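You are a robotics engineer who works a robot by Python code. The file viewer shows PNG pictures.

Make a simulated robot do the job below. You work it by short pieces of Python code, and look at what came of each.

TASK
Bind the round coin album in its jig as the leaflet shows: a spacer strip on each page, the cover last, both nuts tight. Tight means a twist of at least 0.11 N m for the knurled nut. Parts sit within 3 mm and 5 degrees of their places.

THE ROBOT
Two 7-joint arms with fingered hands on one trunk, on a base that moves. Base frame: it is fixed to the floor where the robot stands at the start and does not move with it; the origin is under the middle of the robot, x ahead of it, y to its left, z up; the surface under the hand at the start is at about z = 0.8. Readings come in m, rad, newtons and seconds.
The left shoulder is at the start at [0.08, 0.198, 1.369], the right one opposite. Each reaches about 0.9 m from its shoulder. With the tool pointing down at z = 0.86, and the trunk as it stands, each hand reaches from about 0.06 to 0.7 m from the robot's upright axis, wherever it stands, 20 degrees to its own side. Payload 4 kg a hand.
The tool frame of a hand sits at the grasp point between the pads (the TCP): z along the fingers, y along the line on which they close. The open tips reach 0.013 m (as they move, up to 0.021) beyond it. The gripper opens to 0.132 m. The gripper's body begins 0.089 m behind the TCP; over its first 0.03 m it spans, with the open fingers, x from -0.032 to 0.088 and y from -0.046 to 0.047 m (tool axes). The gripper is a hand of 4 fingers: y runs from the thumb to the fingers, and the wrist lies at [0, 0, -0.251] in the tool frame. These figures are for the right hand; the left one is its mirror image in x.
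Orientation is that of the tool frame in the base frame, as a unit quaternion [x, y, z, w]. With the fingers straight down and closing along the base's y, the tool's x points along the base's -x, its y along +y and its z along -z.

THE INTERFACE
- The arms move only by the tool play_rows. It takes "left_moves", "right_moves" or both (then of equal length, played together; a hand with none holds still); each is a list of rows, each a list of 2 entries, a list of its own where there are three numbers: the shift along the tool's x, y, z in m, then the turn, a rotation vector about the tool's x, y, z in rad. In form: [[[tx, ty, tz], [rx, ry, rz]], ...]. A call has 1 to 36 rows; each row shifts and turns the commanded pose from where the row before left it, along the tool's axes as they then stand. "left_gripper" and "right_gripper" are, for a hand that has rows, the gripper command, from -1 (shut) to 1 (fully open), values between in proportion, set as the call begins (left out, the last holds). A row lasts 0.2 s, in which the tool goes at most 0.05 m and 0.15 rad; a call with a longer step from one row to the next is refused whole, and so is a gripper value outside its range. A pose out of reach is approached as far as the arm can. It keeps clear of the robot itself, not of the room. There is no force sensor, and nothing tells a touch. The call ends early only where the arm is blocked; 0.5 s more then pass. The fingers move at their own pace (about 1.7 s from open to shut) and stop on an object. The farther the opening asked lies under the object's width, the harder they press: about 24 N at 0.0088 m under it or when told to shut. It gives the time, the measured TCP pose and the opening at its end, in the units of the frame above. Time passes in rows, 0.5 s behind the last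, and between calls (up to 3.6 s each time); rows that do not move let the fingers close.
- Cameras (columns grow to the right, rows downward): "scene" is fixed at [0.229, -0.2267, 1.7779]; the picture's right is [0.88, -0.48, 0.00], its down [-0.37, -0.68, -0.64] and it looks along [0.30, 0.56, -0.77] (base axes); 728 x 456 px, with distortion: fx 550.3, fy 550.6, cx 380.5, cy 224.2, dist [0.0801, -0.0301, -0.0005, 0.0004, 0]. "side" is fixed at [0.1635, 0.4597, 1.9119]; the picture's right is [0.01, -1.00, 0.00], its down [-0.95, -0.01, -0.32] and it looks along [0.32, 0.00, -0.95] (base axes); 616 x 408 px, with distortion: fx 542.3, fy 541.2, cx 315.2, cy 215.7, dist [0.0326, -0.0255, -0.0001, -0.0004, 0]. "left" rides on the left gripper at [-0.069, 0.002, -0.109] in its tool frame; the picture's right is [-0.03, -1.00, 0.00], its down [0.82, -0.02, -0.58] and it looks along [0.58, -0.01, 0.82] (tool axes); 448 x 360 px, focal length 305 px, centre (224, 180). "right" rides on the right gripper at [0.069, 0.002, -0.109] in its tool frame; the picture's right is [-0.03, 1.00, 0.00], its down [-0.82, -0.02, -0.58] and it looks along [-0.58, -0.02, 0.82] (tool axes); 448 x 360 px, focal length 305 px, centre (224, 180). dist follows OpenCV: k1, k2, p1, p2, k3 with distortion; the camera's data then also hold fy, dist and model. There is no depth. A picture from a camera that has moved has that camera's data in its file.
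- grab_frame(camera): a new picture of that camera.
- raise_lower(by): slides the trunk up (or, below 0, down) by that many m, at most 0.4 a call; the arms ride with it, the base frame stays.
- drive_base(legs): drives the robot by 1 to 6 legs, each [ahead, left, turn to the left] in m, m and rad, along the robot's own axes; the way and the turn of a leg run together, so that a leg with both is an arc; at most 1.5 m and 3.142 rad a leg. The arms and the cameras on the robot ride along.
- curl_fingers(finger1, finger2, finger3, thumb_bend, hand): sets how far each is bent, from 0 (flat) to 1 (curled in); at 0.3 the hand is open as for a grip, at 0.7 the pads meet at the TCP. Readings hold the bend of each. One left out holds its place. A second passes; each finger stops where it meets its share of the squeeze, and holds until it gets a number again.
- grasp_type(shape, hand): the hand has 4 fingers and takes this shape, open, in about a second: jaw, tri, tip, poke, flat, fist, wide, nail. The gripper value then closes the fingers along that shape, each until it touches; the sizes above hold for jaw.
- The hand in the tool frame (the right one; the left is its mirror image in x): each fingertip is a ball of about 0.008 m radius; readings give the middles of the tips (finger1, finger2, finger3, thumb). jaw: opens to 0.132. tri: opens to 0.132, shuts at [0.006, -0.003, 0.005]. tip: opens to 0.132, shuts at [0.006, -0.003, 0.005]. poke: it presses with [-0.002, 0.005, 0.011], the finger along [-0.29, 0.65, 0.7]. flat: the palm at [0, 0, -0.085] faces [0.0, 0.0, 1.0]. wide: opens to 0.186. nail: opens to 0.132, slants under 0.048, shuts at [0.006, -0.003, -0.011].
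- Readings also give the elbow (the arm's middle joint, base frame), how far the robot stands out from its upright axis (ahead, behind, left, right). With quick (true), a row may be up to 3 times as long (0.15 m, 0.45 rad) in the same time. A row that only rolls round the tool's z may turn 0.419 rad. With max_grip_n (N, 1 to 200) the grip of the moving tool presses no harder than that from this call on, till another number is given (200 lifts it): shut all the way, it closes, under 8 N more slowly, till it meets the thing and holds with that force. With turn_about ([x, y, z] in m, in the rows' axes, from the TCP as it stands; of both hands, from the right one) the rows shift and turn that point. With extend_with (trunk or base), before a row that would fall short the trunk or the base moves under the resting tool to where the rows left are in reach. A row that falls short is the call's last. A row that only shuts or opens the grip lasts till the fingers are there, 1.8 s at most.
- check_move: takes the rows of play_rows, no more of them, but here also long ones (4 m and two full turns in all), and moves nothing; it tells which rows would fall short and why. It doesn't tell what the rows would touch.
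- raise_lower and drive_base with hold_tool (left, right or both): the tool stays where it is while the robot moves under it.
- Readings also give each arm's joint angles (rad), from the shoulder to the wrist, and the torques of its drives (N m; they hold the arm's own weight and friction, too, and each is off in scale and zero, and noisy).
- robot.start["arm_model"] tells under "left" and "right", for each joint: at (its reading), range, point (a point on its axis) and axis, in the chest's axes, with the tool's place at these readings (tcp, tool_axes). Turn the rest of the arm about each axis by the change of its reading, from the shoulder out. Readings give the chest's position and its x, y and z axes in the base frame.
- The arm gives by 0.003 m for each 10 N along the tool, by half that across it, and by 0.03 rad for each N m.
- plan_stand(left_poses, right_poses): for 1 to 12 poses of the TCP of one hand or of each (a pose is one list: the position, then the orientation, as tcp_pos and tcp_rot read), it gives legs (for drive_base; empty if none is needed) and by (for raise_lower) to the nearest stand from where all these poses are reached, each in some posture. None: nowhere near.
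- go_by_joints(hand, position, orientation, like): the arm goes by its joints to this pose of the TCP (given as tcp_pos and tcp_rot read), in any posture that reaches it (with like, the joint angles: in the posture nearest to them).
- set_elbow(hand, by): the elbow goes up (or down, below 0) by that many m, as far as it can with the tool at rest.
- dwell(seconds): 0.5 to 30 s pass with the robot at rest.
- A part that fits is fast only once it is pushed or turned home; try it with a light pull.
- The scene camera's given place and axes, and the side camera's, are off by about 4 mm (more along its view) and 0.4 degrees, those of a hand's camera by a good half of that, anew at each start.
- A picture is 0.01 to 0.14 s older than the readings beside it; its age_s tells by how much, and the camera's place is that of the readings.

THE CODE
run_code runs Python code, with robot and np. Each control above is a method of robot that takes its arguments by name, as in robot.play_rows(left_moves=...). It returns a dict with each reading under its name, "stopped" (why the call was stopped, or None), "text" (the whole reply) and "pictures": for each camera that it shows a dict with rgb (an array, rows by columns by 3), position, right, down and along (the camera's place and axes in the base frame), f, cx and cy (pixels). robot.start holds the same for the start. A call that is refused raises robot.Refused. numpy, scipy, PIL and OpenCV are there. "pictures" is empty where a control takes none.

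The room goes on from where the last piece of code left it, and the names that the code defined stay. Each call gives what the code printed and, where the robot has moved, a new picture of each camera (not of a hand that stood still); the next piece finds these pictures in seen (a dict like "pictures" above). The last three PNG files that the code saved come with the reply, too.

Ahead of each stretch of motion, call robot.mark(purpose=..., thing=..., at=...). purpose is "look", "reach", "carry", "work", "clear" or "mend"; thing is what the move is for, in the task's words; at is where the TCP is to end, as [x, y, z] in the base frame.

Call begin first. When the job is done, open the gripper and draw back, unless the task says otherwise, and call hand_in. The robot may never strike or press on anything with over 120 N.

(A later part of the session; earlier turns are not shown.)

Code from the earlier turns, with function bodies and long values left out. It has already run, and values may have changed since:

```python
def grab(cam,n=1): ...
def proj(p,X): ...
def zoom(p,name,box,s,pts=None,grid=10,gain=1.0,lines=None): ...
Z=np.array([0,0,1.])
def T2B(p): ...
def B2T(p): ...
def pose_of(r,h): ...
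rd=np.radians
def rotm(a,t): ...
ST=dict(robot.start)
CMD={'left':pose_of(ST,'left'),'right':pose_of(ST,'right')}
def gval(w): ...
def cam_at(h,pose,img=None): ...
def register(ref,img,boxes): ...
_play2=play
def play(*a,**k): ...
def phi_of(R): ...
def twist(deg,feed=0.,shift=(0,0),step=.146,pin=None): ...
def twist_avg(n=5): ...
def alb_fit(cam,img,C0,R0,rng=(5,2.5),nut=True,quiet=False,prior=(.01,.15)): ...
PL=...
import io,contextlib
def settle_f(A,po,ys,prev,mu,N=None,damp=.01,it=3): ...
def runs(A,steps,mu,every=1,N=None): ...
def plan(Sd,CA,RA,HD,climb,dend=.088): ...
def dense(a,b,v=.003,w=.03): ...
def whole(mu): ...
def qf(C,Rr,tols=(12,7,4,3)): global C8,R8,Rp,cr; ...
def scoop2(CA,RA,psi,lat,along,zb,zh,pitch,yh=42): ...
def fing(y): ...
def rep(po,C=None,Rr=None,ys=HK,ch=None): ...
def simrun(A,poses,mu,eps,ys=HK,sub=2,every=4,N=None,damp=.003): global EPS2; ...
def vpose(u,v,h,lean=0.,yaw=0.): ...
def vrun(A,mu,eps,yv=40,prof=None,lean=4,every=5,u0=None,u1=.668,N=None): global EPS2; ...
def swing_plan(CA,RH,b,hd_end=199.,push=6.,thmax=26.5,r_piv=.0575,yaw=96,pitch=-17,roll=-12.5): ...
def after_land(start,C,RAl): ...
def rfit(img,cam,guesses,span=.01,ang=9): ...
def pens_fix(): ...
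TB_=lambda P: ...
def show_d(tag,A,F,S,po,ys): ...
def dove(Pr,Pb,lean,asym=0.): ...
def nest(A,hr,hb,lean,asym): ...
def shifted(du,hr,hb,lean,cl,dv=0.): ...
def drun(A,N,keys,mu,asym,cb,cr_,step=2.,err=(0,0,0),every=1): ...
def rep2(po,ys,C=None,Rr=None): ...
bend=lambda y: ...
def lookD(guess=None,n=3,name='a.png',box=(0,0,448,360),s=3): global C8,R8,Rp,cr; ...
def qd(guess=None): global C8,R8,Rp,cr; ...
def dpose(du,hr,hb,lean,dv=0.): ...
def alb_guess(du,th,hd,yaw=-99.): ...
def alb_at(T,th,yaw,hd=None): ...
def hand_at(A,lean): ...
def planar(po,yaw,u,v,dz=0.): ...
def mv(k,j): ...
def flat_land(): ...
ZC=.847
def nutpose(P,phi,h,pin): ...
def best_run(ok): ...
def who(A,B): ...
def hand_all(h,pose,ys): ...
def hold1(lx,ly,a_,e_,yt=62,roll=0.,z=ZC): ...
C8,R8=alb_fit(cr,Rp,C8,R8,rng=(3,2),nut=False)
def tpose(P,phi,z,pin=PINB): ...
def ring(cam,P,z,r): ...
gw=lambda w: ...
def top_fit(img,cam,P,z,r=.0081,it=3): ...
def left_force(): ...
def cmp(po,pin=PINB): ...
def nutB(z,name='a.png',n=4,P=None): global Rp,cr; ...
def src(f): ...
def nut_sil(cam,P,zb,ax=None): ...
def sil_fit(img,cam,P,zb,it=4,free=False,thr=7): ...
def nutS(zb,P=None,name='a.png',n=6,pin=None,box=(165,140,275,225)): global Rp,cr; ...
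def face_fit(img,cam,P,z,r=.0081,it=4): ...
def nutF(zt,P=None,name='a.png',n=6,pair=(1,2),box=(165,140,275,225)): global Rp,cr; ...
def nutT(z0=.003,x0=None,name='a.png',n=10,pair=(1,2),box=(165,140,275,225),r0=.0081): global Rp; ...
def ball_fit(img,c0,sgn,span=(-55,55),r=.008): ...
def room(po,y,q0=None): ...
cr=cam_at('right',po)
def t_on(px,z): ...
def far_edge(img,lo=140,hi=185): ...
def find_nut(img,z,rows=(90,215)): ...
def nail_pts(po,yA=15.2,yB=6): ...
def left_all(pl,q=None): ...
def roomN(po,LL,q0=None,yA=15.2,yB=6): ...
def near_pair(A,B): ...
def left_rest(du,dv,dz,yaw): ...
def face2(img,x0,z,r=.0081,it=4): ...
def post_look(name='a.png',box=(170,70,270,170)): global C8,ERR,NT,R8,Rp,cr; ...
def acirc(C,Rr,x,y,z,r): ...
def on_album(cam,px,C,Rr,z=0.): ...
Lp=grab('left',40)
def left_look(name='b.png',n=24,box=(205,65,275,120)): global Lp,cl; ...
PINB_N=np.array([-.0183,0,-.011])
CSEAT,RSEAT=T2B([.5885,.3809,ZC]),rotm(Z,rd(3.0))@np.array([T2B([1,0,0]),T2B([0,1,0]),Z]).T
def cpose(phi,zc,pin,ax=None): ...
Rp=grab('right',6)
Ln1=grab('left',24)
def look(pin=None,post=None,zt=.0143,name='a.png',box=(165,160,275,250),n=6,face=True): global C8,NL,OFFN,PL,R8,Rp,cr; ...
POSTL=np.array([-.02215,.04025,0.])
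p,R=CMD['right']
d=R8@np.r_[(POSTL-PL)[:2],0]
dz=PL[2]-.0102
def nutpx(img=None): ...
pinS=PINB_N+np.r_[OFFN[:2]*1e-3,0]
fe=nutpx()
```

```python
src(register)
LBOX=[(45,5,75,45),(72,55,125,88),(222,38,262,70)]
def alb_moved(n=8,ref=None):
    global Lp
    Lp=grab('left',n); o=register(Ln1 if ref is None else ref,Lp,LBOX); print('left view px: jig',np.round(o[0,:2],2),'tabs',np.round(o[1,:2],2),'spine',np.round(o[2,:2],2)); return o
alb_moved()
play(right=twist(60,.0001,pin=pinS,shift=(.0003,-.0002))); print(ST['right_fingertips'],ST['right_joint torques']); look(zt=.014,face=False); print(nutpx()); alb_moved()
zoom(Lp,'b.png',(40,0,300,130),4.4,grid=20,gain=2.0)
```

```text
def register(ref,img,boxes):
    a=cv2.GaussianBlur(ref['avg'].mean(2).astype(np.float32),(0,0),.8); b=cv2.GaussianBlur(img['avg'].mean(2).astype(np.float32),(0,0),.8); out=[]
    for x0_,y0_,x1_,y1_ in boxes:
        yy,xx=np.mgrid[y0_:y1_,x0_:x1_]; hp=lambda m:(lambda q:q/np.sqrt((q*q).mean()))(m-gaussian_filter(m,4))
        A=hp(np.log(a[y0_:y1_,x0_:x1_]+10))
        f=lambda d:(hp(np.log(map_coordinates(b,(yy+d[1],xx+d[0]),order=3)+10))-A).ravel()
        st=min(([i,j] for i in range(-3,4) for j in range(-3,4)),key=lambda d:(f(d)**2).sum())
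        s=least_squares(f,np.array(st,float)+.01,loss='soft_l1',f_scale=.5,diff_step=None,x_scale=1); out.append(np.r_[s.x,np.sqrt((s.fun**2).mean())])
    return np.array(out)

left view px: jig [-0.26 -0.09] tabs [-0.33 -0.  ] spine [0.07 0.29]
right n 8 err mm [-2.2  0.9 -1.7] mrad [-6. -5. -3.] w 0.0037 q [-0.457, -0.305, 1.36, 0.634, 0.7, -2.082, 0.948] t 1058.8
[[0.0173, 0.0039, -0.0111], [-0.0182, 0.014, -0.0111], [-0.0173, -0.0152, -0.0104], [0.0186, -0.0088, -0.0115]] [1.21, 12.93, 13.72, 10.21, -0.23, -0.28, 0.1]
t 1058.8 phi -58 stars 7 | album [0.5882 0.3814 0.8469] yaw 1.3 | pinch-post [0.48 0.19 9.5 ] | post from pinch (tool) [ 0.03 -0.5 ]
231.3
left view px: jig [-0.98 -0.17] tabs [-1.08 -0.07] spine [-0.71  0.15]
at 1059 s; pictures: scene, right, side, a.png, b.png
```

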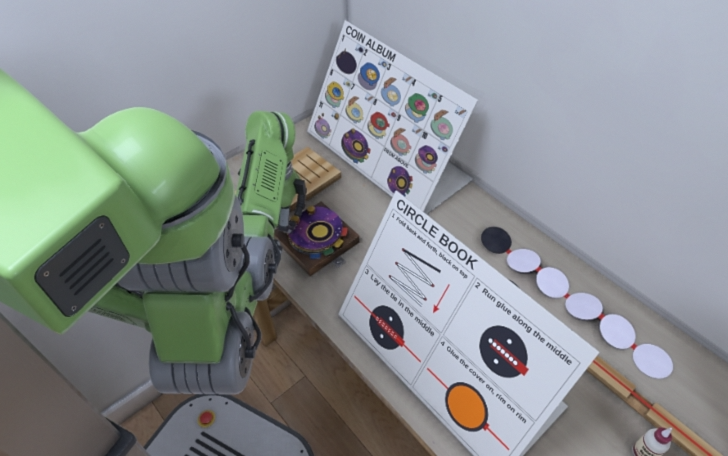

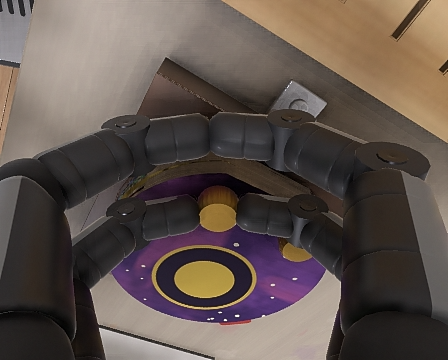

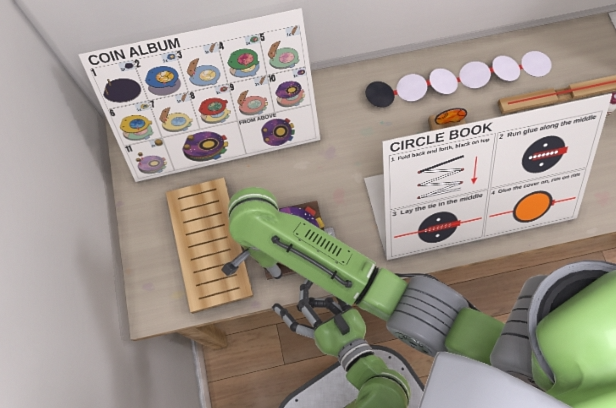

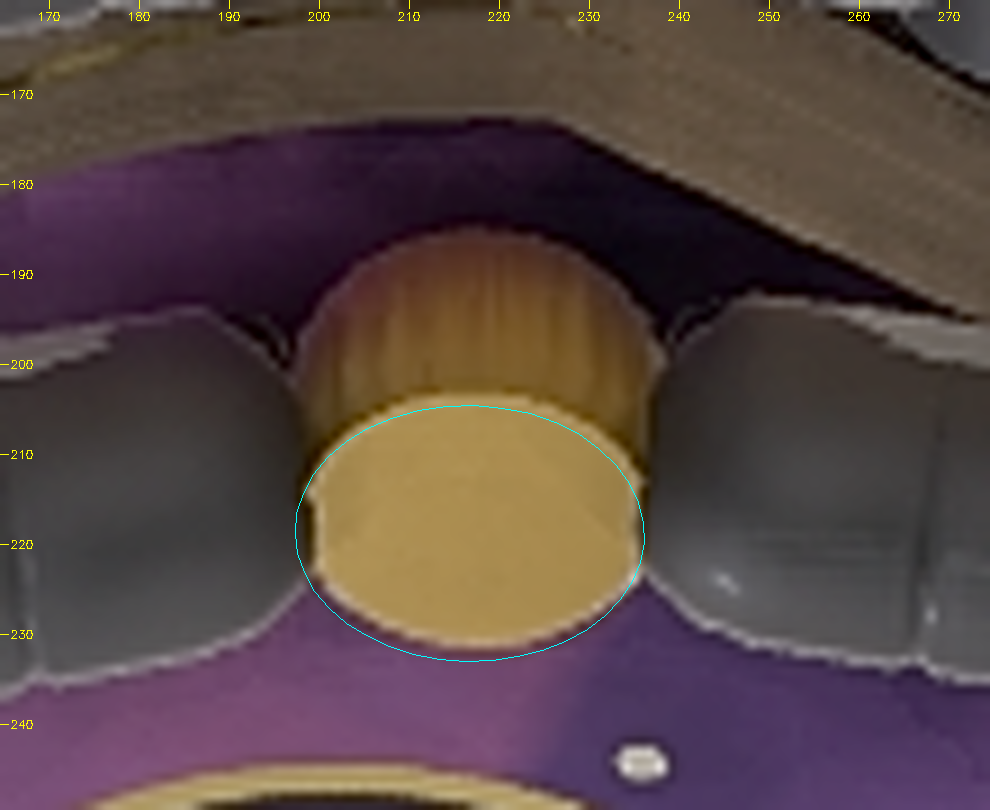

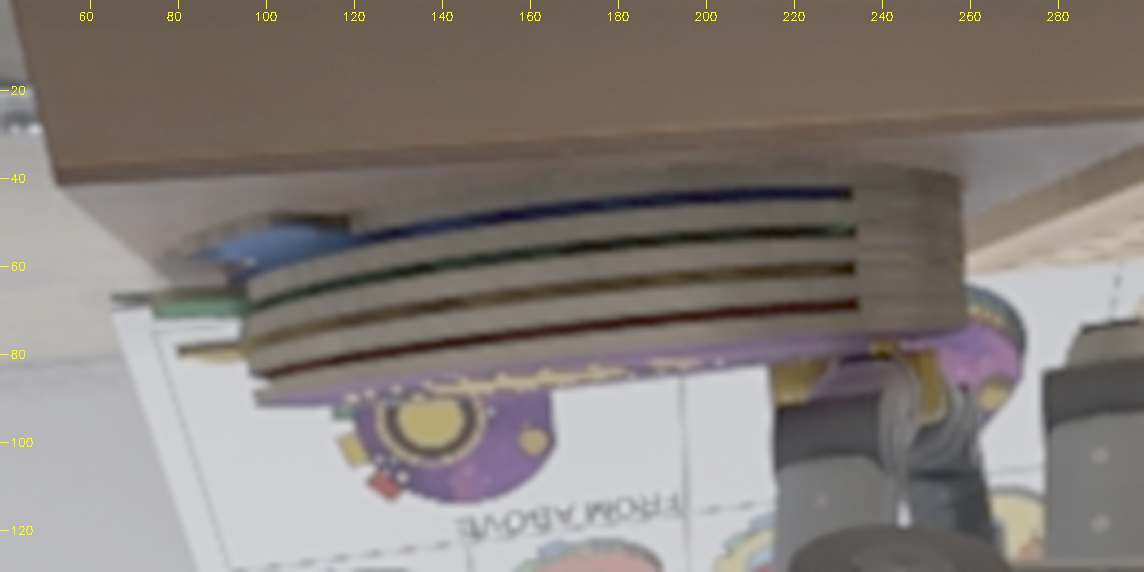

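```python
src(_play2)
p,R=CMD['right']; AX=p+R@pinS-T2B([.0003,-.0002,0]); ZB=AX[2]; print(np.round(B2T(AX),4),phi_of(R))
PH0,PH1=62,-58
def rewind(zb,ax=None,pin=PINB_N,phi=None,w=.0275,lift=.002):
    "open, turn back round the nut a little higher, settle at the start of a stroke"
    ax=AX if ax is None else ax; phi=PH0 if phi is None else phi; p,R=CMD['right']; a0=phi_of(R); c0=p+R@pin; n=int(np.ceil(rd(phi-a0)/.27))+1
    ws=np.ones(n); ws[0]=ws[-1]=.5; ks=np.cumsum(ws)/ws.sum(); out=[(p,R)]
    for i,k in enumerate(ks):
        c=c0+(np.r_[ax[:2],zb]-c0)*k; out.append(tpose(c,a0+(phi-a0)*k,c[2]+(lift if i<n-1 else .0005),pin))
    out.append(tpose(ax,phi,zb,pin))
    robot.mark(purpose='reach',thing=THING,at=out[-1][0].tolist())
    play(right=out,rg=gval(w),max_grip_n=20,quick=True)
THING='second knurled nut'
def gap_px(img,ref):
    o=register(ref,img,[(222,38,262,70),(243,76,257,84),(231,90,256,100)]); return np.round(o[1:,1]-o[0,1],2),np.round(o[1:,2],2)
rewind(ZB); look(zt=.0139); Lp=grab('left',24); print(gap_px(Lp,Ln1)); zoom(Lp,'b.png',(205,65,275,120),15,grid=10,gain=2.0)
```

```text
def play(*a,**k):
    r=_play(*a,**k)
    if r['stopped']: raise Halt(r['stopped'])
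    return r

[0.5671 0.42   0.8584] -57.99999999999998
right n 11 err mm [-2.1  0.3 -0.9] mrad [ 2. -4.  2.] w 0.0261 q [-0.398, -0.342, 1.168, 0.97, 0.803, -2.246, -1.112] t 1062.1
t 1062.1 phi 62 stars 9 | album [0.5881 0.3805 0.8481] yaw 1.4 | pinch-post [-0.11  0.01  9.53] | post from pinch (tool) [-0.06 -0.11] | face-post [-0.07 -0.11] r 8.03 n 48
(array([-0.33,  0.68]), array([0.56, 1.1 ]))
at 1062 s; pictures: scene, right, side, a.png, b.png
```

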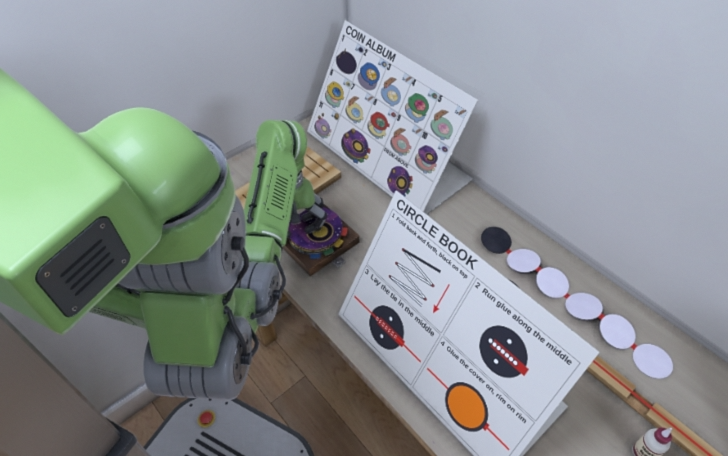

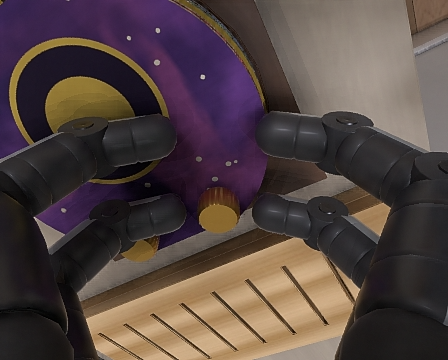

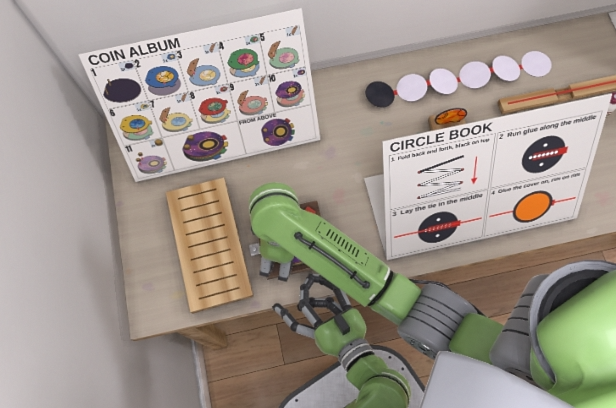

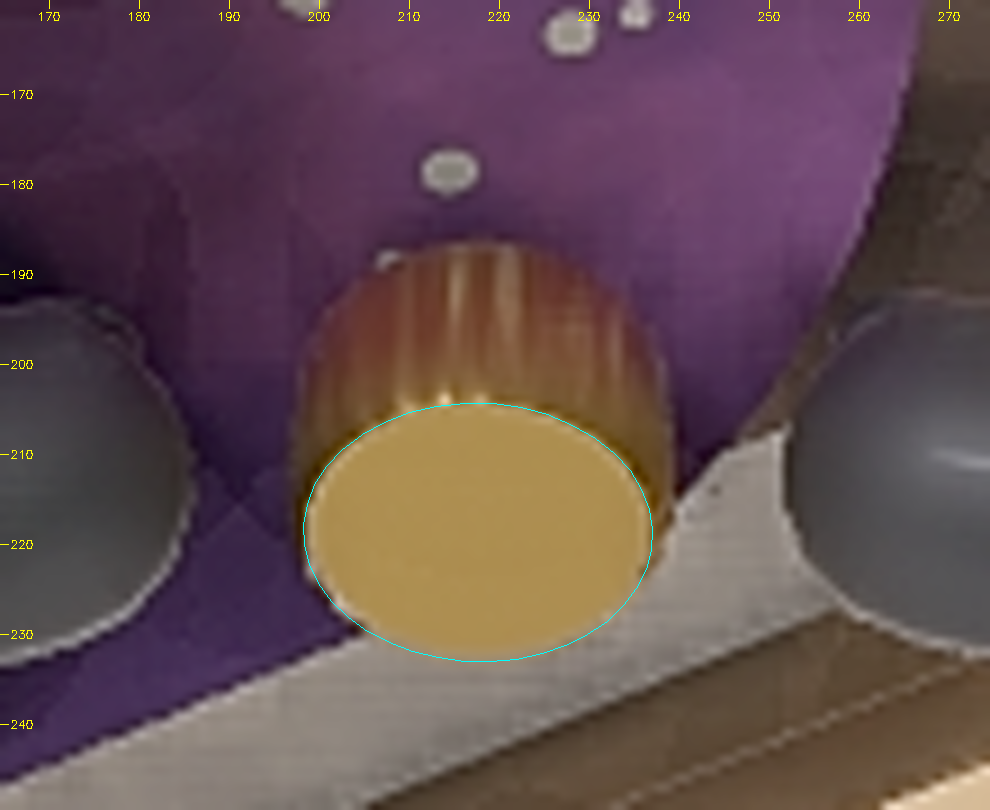

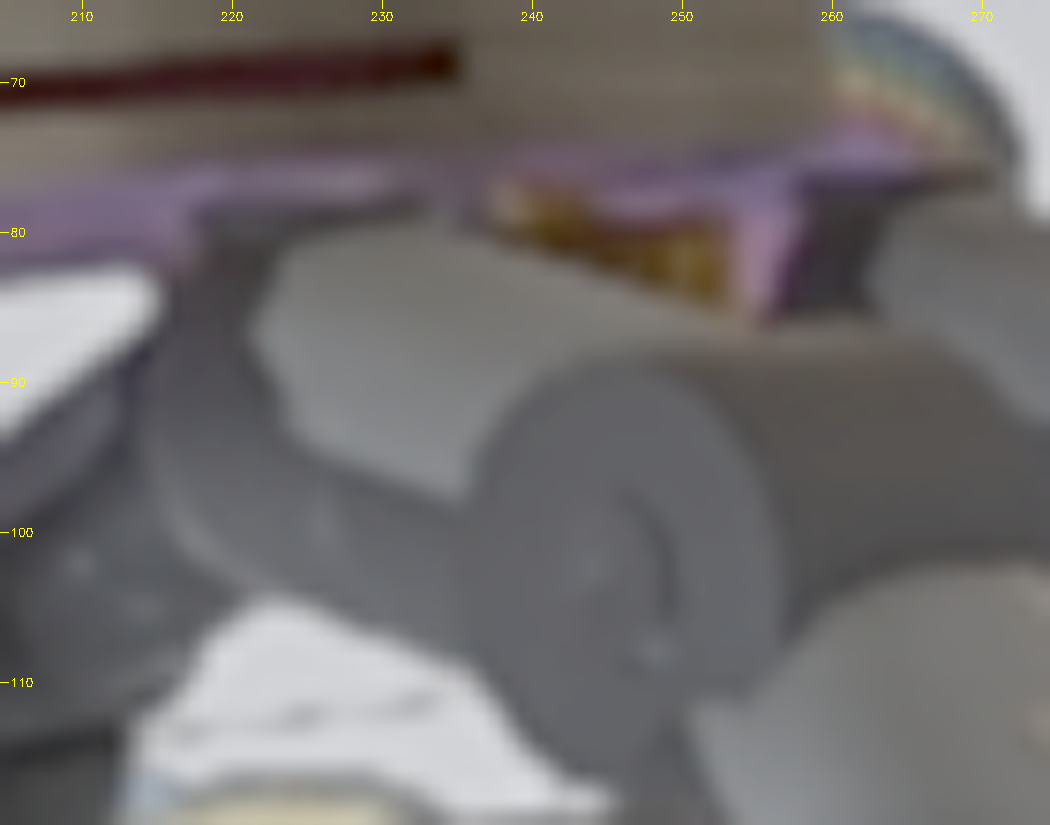

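```python
ZTOP=.0139; NSTROKE=0
def stroke(n_=7,deg=120,feed=.0001,shift=(.0002,-.0002),pin=PINB_N,post=None):
    global pinS
    pinS=pin+np.r_[OFFN[:2]*1e-3,0]; tw=twist(deg,feed,shift=shift,pin=pinS)
    robot.mark(purpose='work',thing=THING,at=tw[-1][0].tolist())
    play(right=[CMD['right']]+tw,rg=-1,max_grip_n=n_); tq=ST['right_joint torques']; ft=np.array(ST['right_fingertips'])
    Rq=grab('right',2); print('stroke: t',ST['time'],'tips y',np.round(ft[:,1]*1e3,1),'wrist tq',tq[4:],'nut px',nutpx(Rq)); return Rq
def run_down(k):
    global ZTOP,AX,ZB,NSTROKE,Lp
    for i in range(k):
        Rq=stroke(); ZTOP=max(.012,ZTOP-.000267); NSTROKE+=1; o=alb_moved(4)
        if abs(nutpx(Rq)-231.3)>3.5 or np.abs(o[1:,:2]-o[0,:2]).max()>2.0: print('STOP'); zoom(Rq,'a.png',(120,130,320,290),5,grid=10,gain=1.4); return False
        rewind(ZB); look(zt=ZTOP); Lp=grab('left',12); print('gap px',gap_px(Lp,Ln1)[0][0])
        e=R8@np.r_[(POSTL-PL)[:2],0]; AX=AX+.6*e; ZB+=.5*np.clip(.0098-PL[2],-.0006,.0006)
        if np.abs(OFFN[:2]).max()>1.0: print('OFF CENTRE'); return False
    return True
run_down(3); zoom(Lp,'b.png',(205,65,275,120),15,grid=10,gain=2.0)
```

```text
right n 16 err mm [-1.7  2.3 -0.9] mrad [ -7. -10.  -1.] w 0.0051 q [-0.459, -0.316, 1.382, 0.611, 0.686, -2.063, 0.941] t 1067.3
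stroke: t 1067.3 tips y [  2.9  15.3 -14.   -6.4] wrist tq [-0.25, -0.21, -0.02] nut px 232.1
left view px: jig [-0.33 -0.  ] tabs [-0.3   0.58] spine [-0.19  2.24]
STOP
at 1067 s; pictures: scene, right, side, a.png, b.png
```

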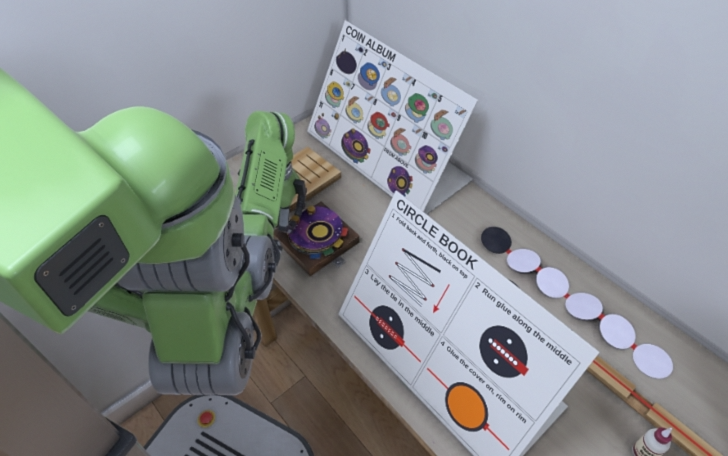

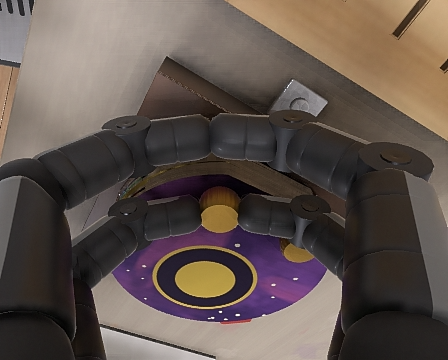

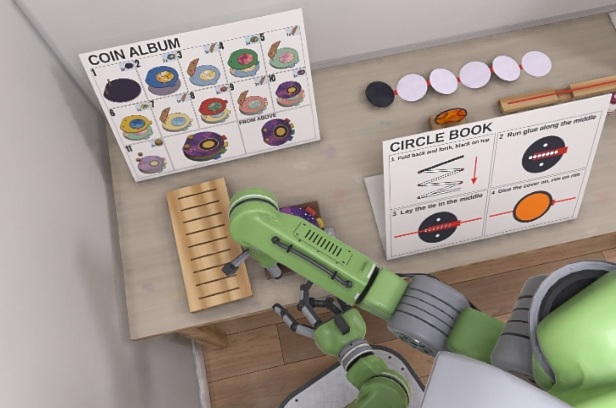

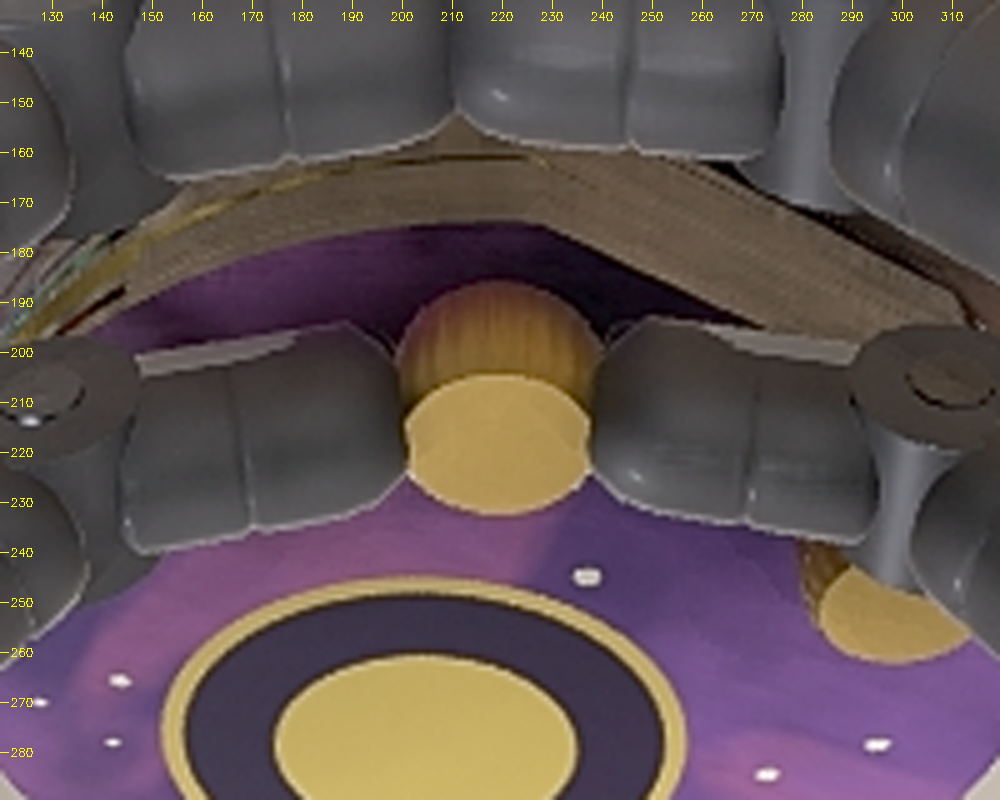

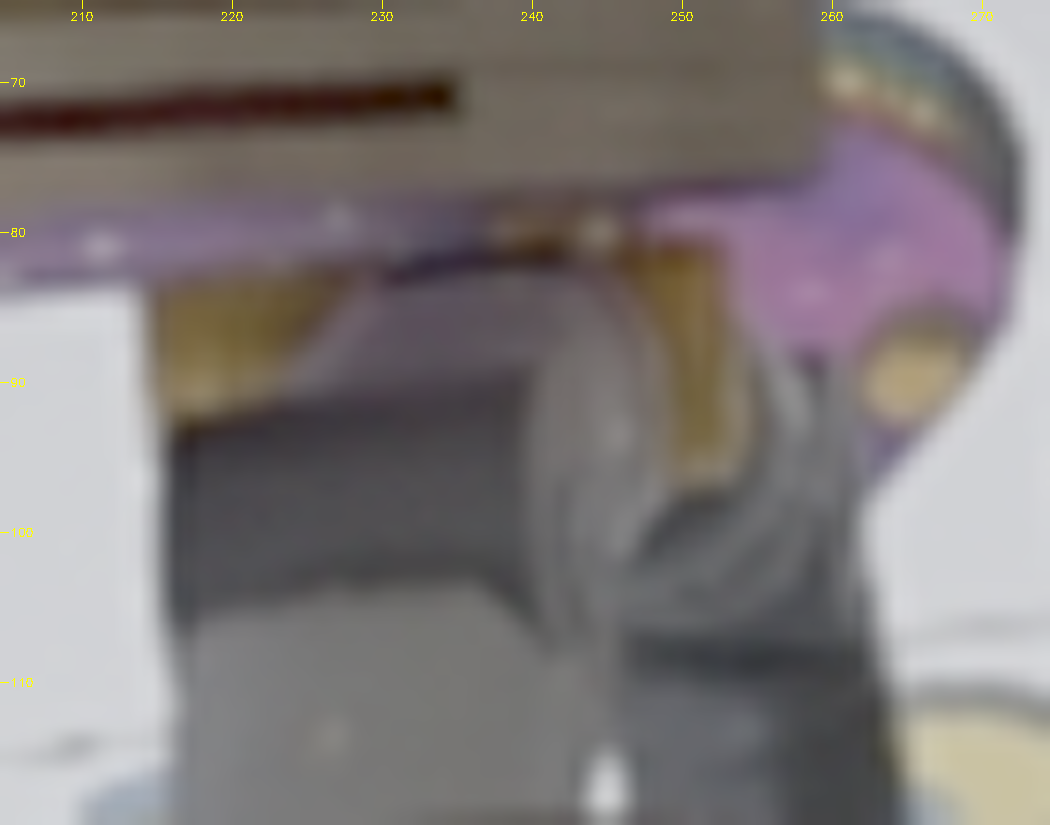

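```python
p,R=CMD['right']; d=T2B([-.0002,.0012,-.0007])
robot.mark(purpose='mend',thing='coin album in its jig',at=(p+d).tolist())
play(right=[(p+d*.5,R),(p+d,R)]); print(ST['right_joint torques']); o=alb_moved(8); look(zt=.0136,face=False); print(nutpx())
zoom(Lp,'b.png',(40,0,300,130),4.4,grid=20,gain=2.0)
```

```text
right n 2 err mm [-2.7  1.  -1.1] mrad [-9. -6. -1.] w 0.0051 q [-0.461, -0.309, 1.377, 0.607, 0.684, -2.059, 0.937] t 1068.0
[0.18, 13.54, 15.07, 10.39, -0.03, 0.03, 0.1]
left view px: jig [-0.07 -0.02] tabs [-0.12  0.07] spine [0.42 0.2 ]
t 1068.0 phi -58 stars 7 | album [0.5874 0.382  0.8476] yaw 0.7 | pinch-post [-0.36  0.25  8.59] | post from pinch (tool) [-0.45  0.21]
232.9
at 1068 s; pictures: scene, side, a.png, b.png
```

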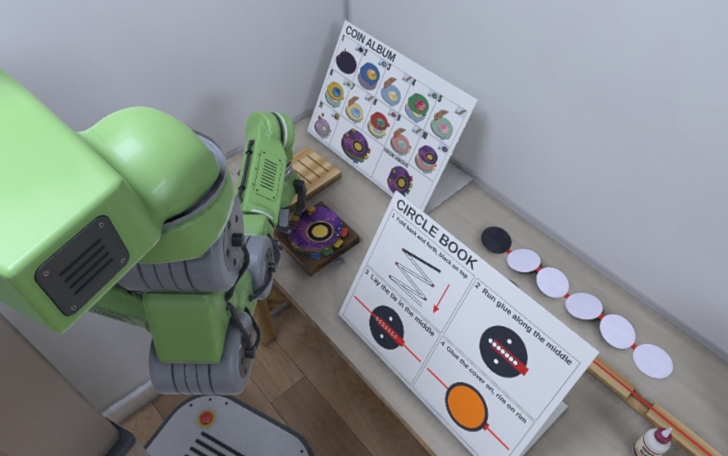

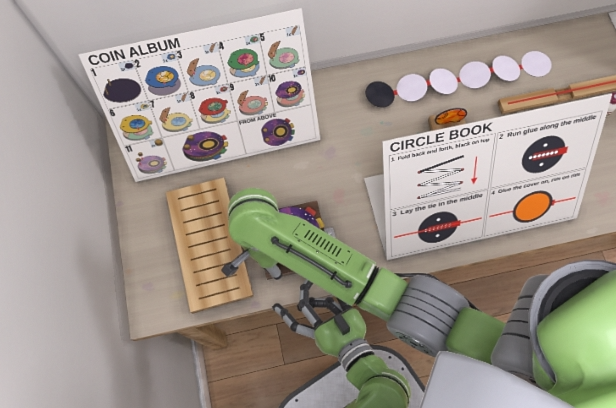

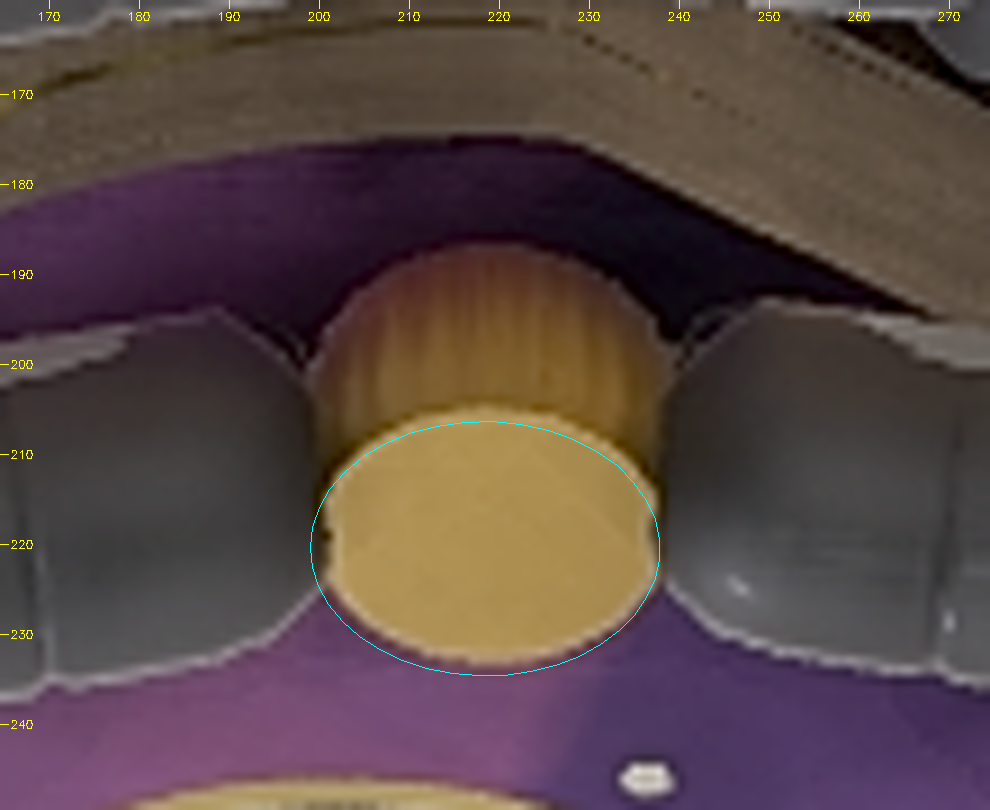

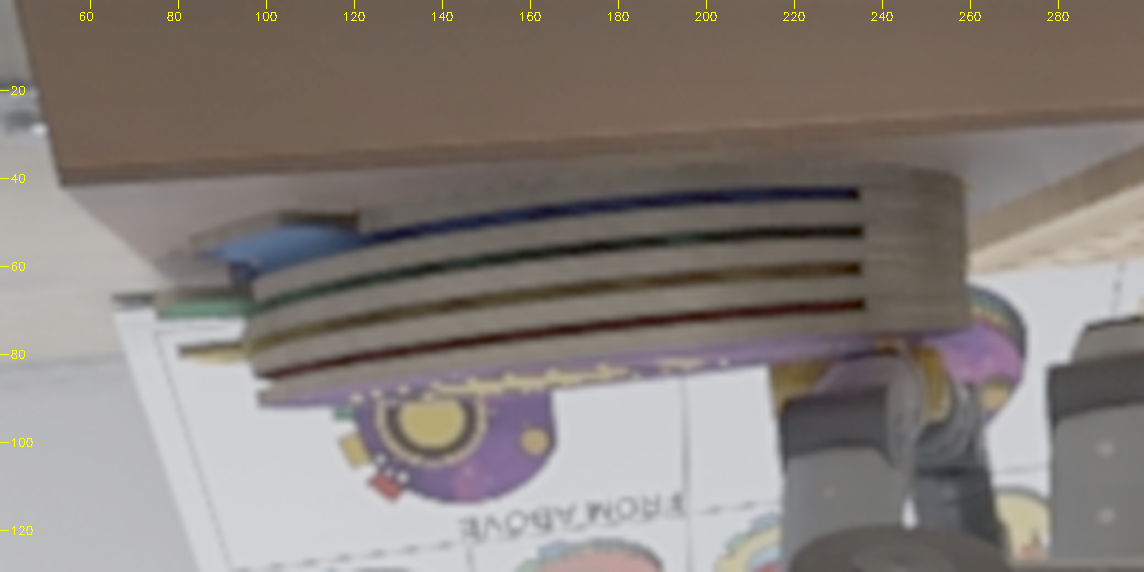

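```python
def run_down(k,first=True,**kw):
    global ZTOP,AX,ZB,NSTROKE,Lp
    for i in range(k):
        rewind(ZB); look(zt=ZTOP); Lp=grab('left',12); print('gap px',gap_px(Lp,Ln1)[0][0])
        e=R8@np.r_[(POSTL-PL)[:2],0]; AX=AX+.6*e; ZB+=.5*np.clip(.0098-PL[2],-.0006,.0006)
        if np.abs(OFFN[:2]).max()>1.0: print('OFF CENTRE'); return False
        Rq=stroke(**kw); ZTOP=max(.012,ZTOP-.000267); NSTROKE+=1; o=alb_moved(4)
        if abs(nutpx(Rq)-231.5)>3.5 or np.abs(o[1:,:2]-o[0,:2]).max()>1.3: print('STOP'); zoom(Rq,'a.png',(120,130,320,290),5,grid=10,gain=1.4); return False
    return True
run_down(3,feed=.0004,shift=(0,.0009)); zoom(Lp,'b.png',(205,65,275,120),15,grid=10,gain=2.0); print(ZTOP,NSTROKE)
```

```text
right n 11 err mm [-0.5 -0.5  0.3] mrad [-8. -6.  2.] w 0.0262 q [-0.4, -0.333, 1.155, 0.976, 0.803, -2.255, -1.103] t 1071.5
t 1071.5 phi 62 stars 9 | album [0.5893 0.3804 0.8484] yaw 0.8 | pinch-post [-0.18 -0.89 10.4 ] | post from pinch (tool) [-0.89  0.27] | face-post [-0.11 -0.1 ] r 8.04 n 48
gap px -0.86
right n 16 err mm [-1.7  1.  -0.7] mrad [-6. -8. -1.] w 0.0049 q [-0.464, -0.311, 1.393, 0.595, 0.686, -2.065, 0.946] t 1076.6
stroke: t 1076.6 tips y [  3.3  15.6 -14.3  -7.9] wrist tq [-0.02, -0.22, 0.07] nut px 233.3
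left view px: jig [ 0.21 -0.14] tabs [-0.68 -0.13] spine [-0.21  0.03]
right n 11 err mm [-2.   0.  -0.3] mrad [-3. -8. -1.] w 0.0258 q [-0.4, -0.353, 1.211, 0.932, 0.791, -2.238, -1.112] t 1079.8
t 1079.8 phi 62 stars 9 | album [0.5875 0.3807 0.847 ] yaw 0.3 | pinch-post [-0.06 -0.34 10.88] | post from pinch (tool) [-0.33  0.11] | face-post [-0.06 -0.07] r 8.06 n 48
gap px -0.99
right n 16 err mm [-2.2  1.5 -0.2] mrad [-5. -6. -3.] w 0.0052 q [-0.461, -0.326, 1.443, 0.55, 0.679, -2.046, 0.932] t 1088.3
stroke: t 1088.3 tips y [  4.   14.6 -14.1  -6.5] wrist tq [-0.44, -0.53, 0.1] nut px 232.1
left view px: jig [-0.69 -0.02] tabs [-1.03 -0.17] spine [0.13 0.1 ]
right n 11 err mm [-1.9  0.1 -0.7] mrad [ -7. -10.   3.] w 0.0268 q [-0.401, -0.358, 1.225, 0.923, 0.792, -2.243, -1.108] t 1091.8
t 1091.8 phi 62 stars 9 | album [0.5872 0.381  0.847 ] yaw -0.6 | pinch-post [-0.3  -0.61 10.15] | post from pinch (tool) [-0.68  0.02] | face-post [-0.07 -0.06] r 8.03 n 48
gap px -1.42
right n 16 err mm [-1.   1.8  1.7] mrad [-7. -7.  1.] w 0.0051 q [-0.464, -0.321, 1.452, 0.536, 0.679, -2.051, 0.935] t 1100.4
stroke: t 1100.4 tips y [  4.1  15.  -14.5  -8.3] wrist tq [-0.17, -0.2, 0.11] nut px 232.8
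left view px: jig [-0.14 -0.09] tabs [-0.55 -0.24] spine [ 0.57 -0.12]
0.012832 4
at 1100 s; pictures: scene, side, a.png, b.png
```

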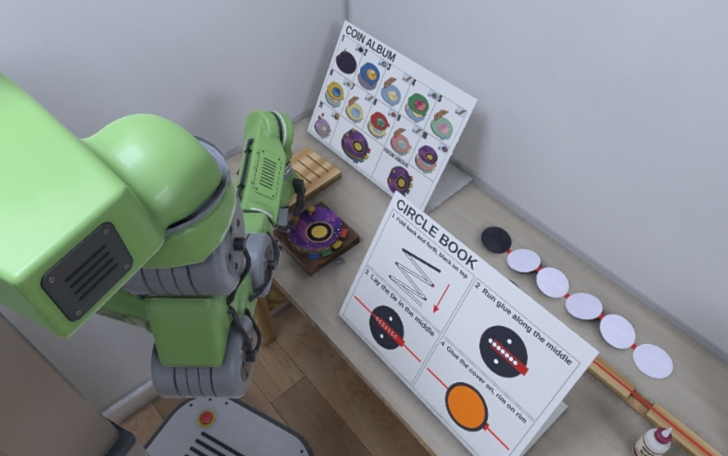

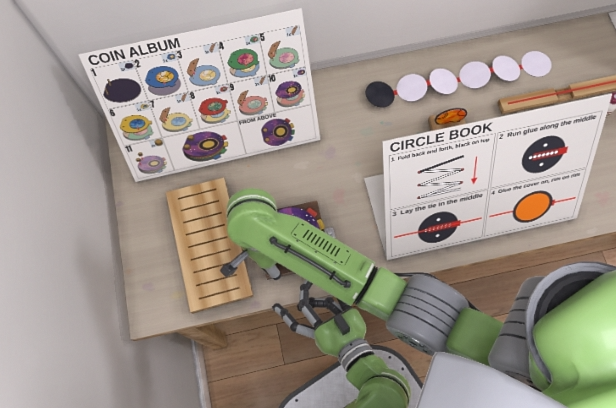

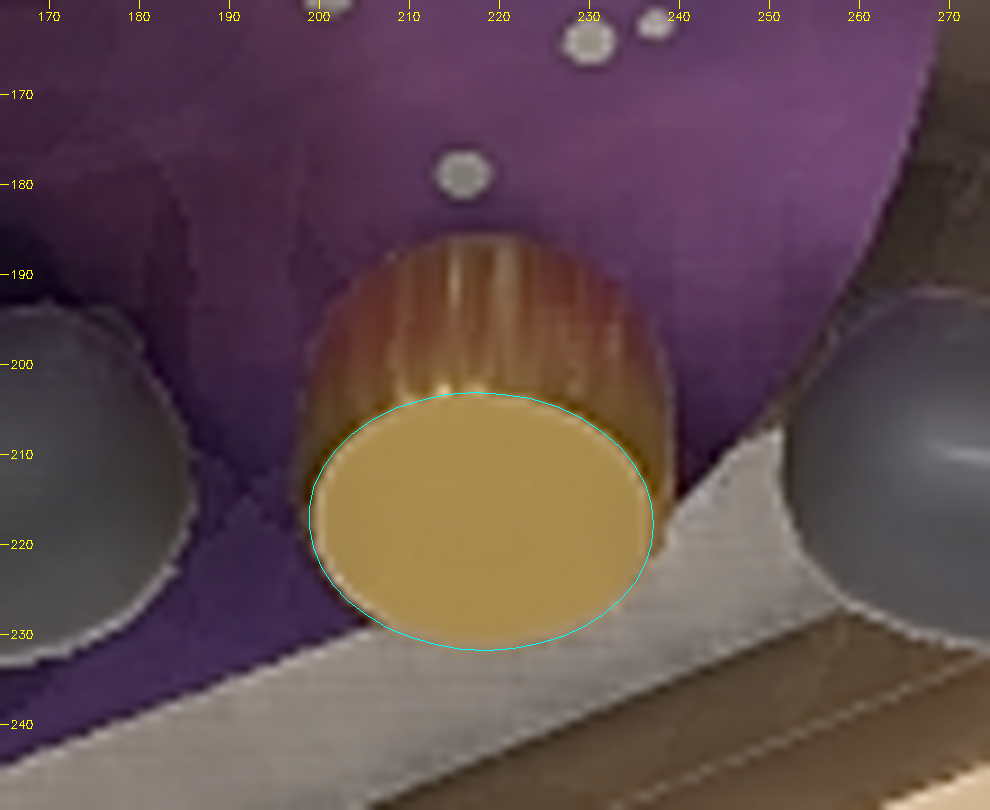

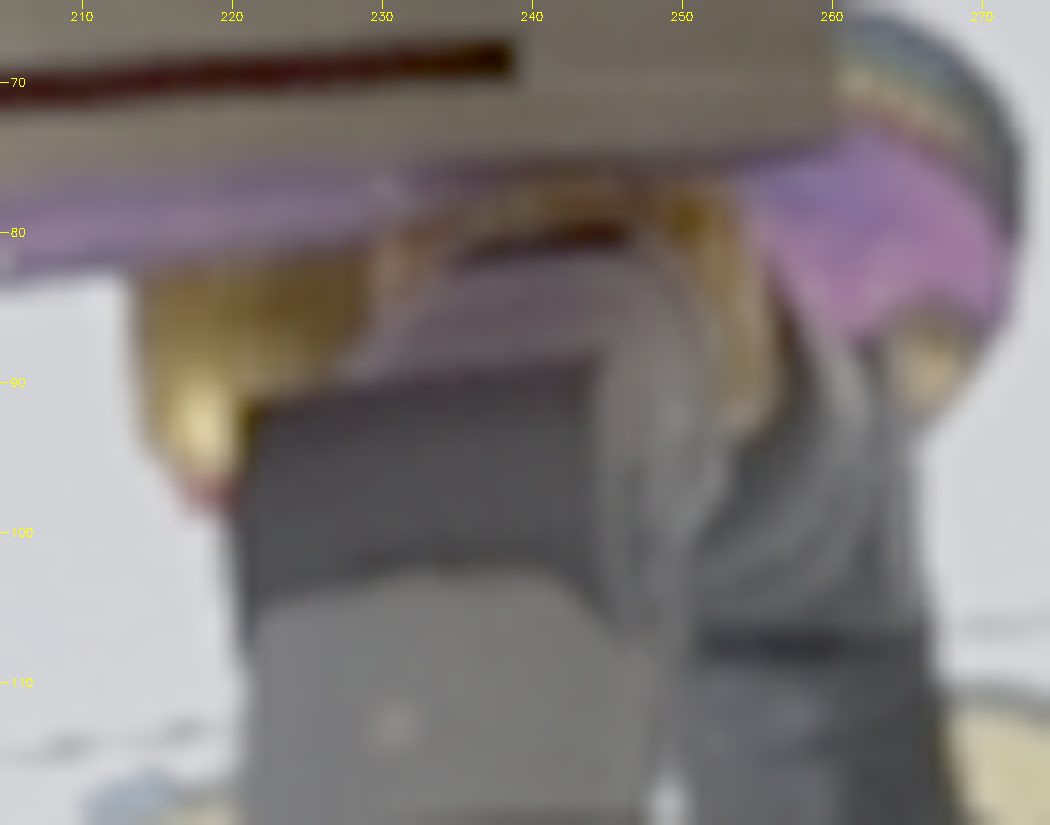

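```python
look(zt=ZTOP,face=True,name='a.png'); print(ST['right_joint torques'],ST['chest position'],ST['right_elbow'])
zoom(Rp,'b.png',(90,40,350,340),3.4,grid=20,gain=1.8)
D=grab('scene',12); zoom(D,'c.png',(270,185,370,285),10,grid=10,gain=1.5)
```

```text
t 1100.4 phi -58 stars 7 | album [0.5882 0.3823 0.8493] yaw -1.4 | pinch-post [-1.12  1.58  9.47] | post from pinch (tool) [-1.97  0.08] | face-post [-0.09  0.71] r 8.00 n 42
[0.49, 12.25, 14.81, 10.31, -0.17, -0.2, 0.11] [0.0448, 0.317, 1.3031] [0.2783, 0.295, 1.1046]
at 1100 s; pictures: a.png, b.png, c.png
```

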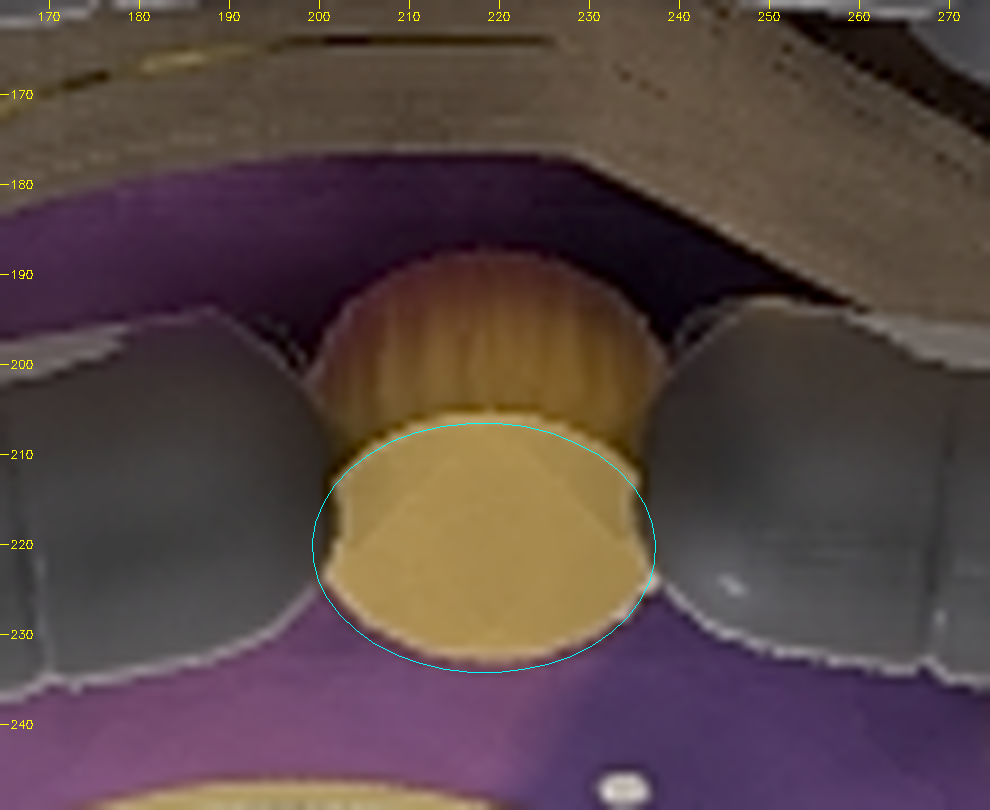

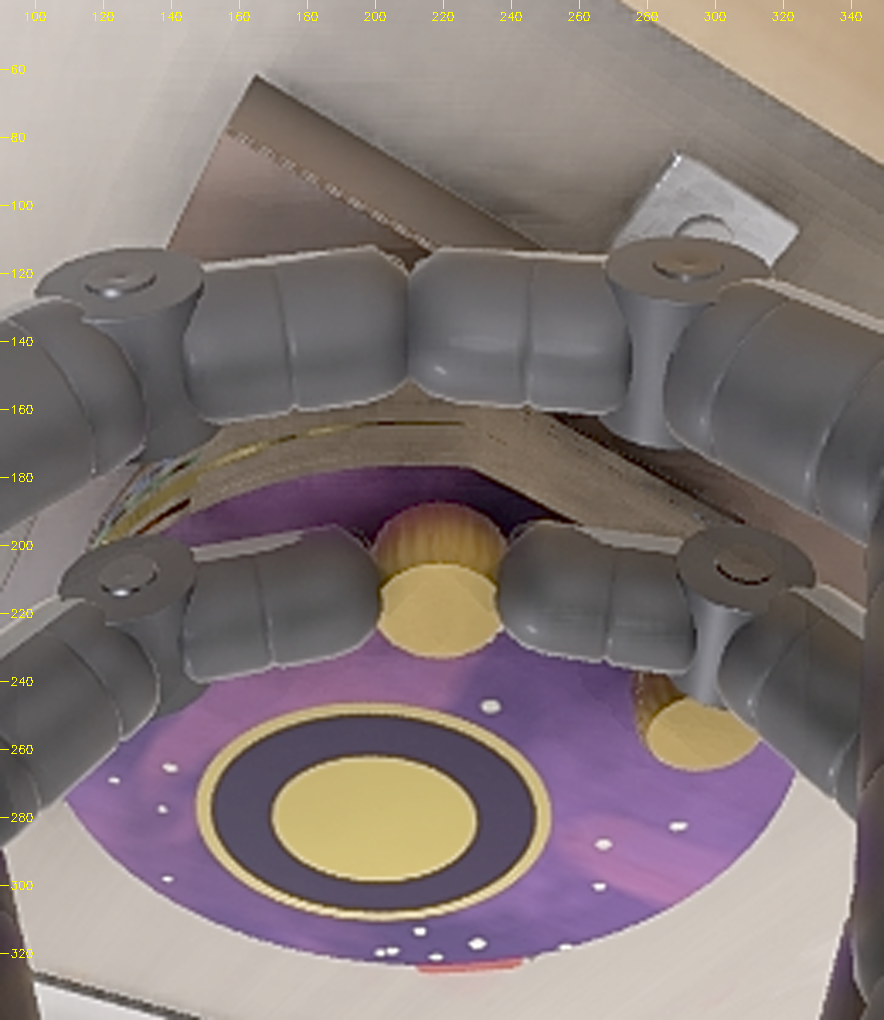

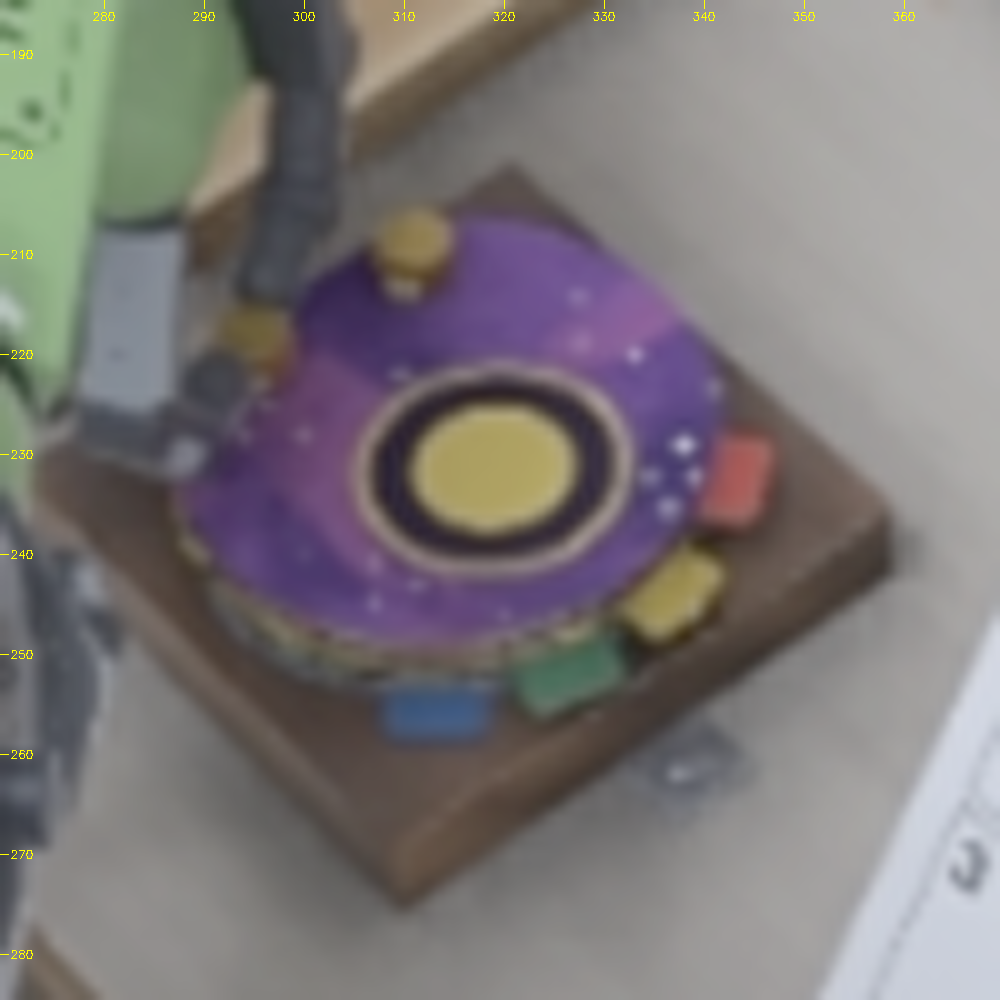

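```python
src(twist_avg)
CSEAT,RSEAT=T2B([.5874,.3814,ZC]),rotm(Z,rd(-1.3))@np.array([T2B([1,0,0]),T2B([0,1,0]),Z]).T
Ln2=grab('left',16)
def alb_moved(n=8,ref=None):
    global Lp
    Lp=grab('left',n); o=register(Ln2 if ref is None else ref,Lp,LBOX); print('left view px: jig',np.round(o[0,:2],2),'tabs',np.round(o[1,:2],2),'spine',np.round(o[2,:2],2)); return o
AX=AX+T2B([.0004,.0002,0])
run_down(2,feed=.0005,shift=(0,.0002)); zoom(Lp,'b.png',(205,65,275,120),15,grid=10,gain=2.0); print(ZTOP,NSTROKE); look(zt=ZTOP,name='c.png')
```

```text
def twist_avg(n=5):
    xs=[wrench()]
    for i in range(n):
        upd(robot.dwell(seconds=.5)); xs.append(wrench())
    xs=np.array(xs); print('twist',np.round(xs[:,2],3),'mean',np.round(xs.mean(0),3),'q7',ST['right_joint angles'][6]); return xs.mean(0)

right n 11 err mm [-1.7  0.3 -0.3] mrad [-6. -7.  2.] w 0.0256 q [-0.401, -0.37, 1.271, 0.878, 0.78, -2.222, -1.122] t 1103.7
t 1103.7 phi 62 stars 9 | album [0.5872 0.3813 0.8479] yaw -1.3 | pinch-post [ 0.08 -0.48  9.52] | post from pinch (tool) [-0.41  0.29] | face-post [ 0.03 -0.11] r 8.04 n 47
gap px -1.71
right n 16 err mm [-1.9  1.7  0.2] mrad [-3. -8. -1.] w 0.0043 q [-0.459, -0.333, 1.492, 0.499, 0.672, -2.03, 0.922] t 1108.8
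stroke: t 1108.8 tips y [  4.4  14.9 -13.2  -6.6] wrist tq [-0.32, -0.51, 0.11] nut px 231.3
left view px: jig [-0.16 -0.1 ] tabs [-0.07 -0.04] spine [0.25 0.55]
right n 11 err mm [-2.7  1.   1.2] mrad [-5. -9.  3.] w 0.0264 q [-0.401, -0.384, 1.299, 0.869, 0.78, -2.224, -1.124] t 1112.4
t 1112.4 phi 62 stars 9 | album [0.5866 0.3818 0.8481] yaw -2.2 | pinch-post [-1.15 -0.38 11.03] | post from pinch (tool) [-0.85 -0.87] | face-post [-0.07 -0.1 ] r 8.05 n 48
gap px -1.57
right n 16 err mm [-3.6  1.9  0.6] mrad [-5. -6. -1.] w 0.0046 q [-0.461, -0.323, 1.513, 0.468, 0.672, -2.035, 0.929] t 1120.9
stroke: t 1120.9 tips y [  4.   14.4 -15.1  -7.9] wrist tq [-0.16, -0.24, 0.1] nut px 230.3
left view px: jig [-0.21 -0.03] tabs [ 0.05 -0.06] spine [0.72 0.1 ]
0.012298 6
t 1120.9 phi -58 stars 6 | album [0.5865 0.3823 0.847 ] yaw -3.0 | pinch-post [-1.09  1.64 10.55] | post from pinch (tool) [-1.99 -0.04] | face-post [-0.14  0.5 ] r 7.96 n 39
at 1121 s; pictures: scene, side, a.png, b.png, c.png
```

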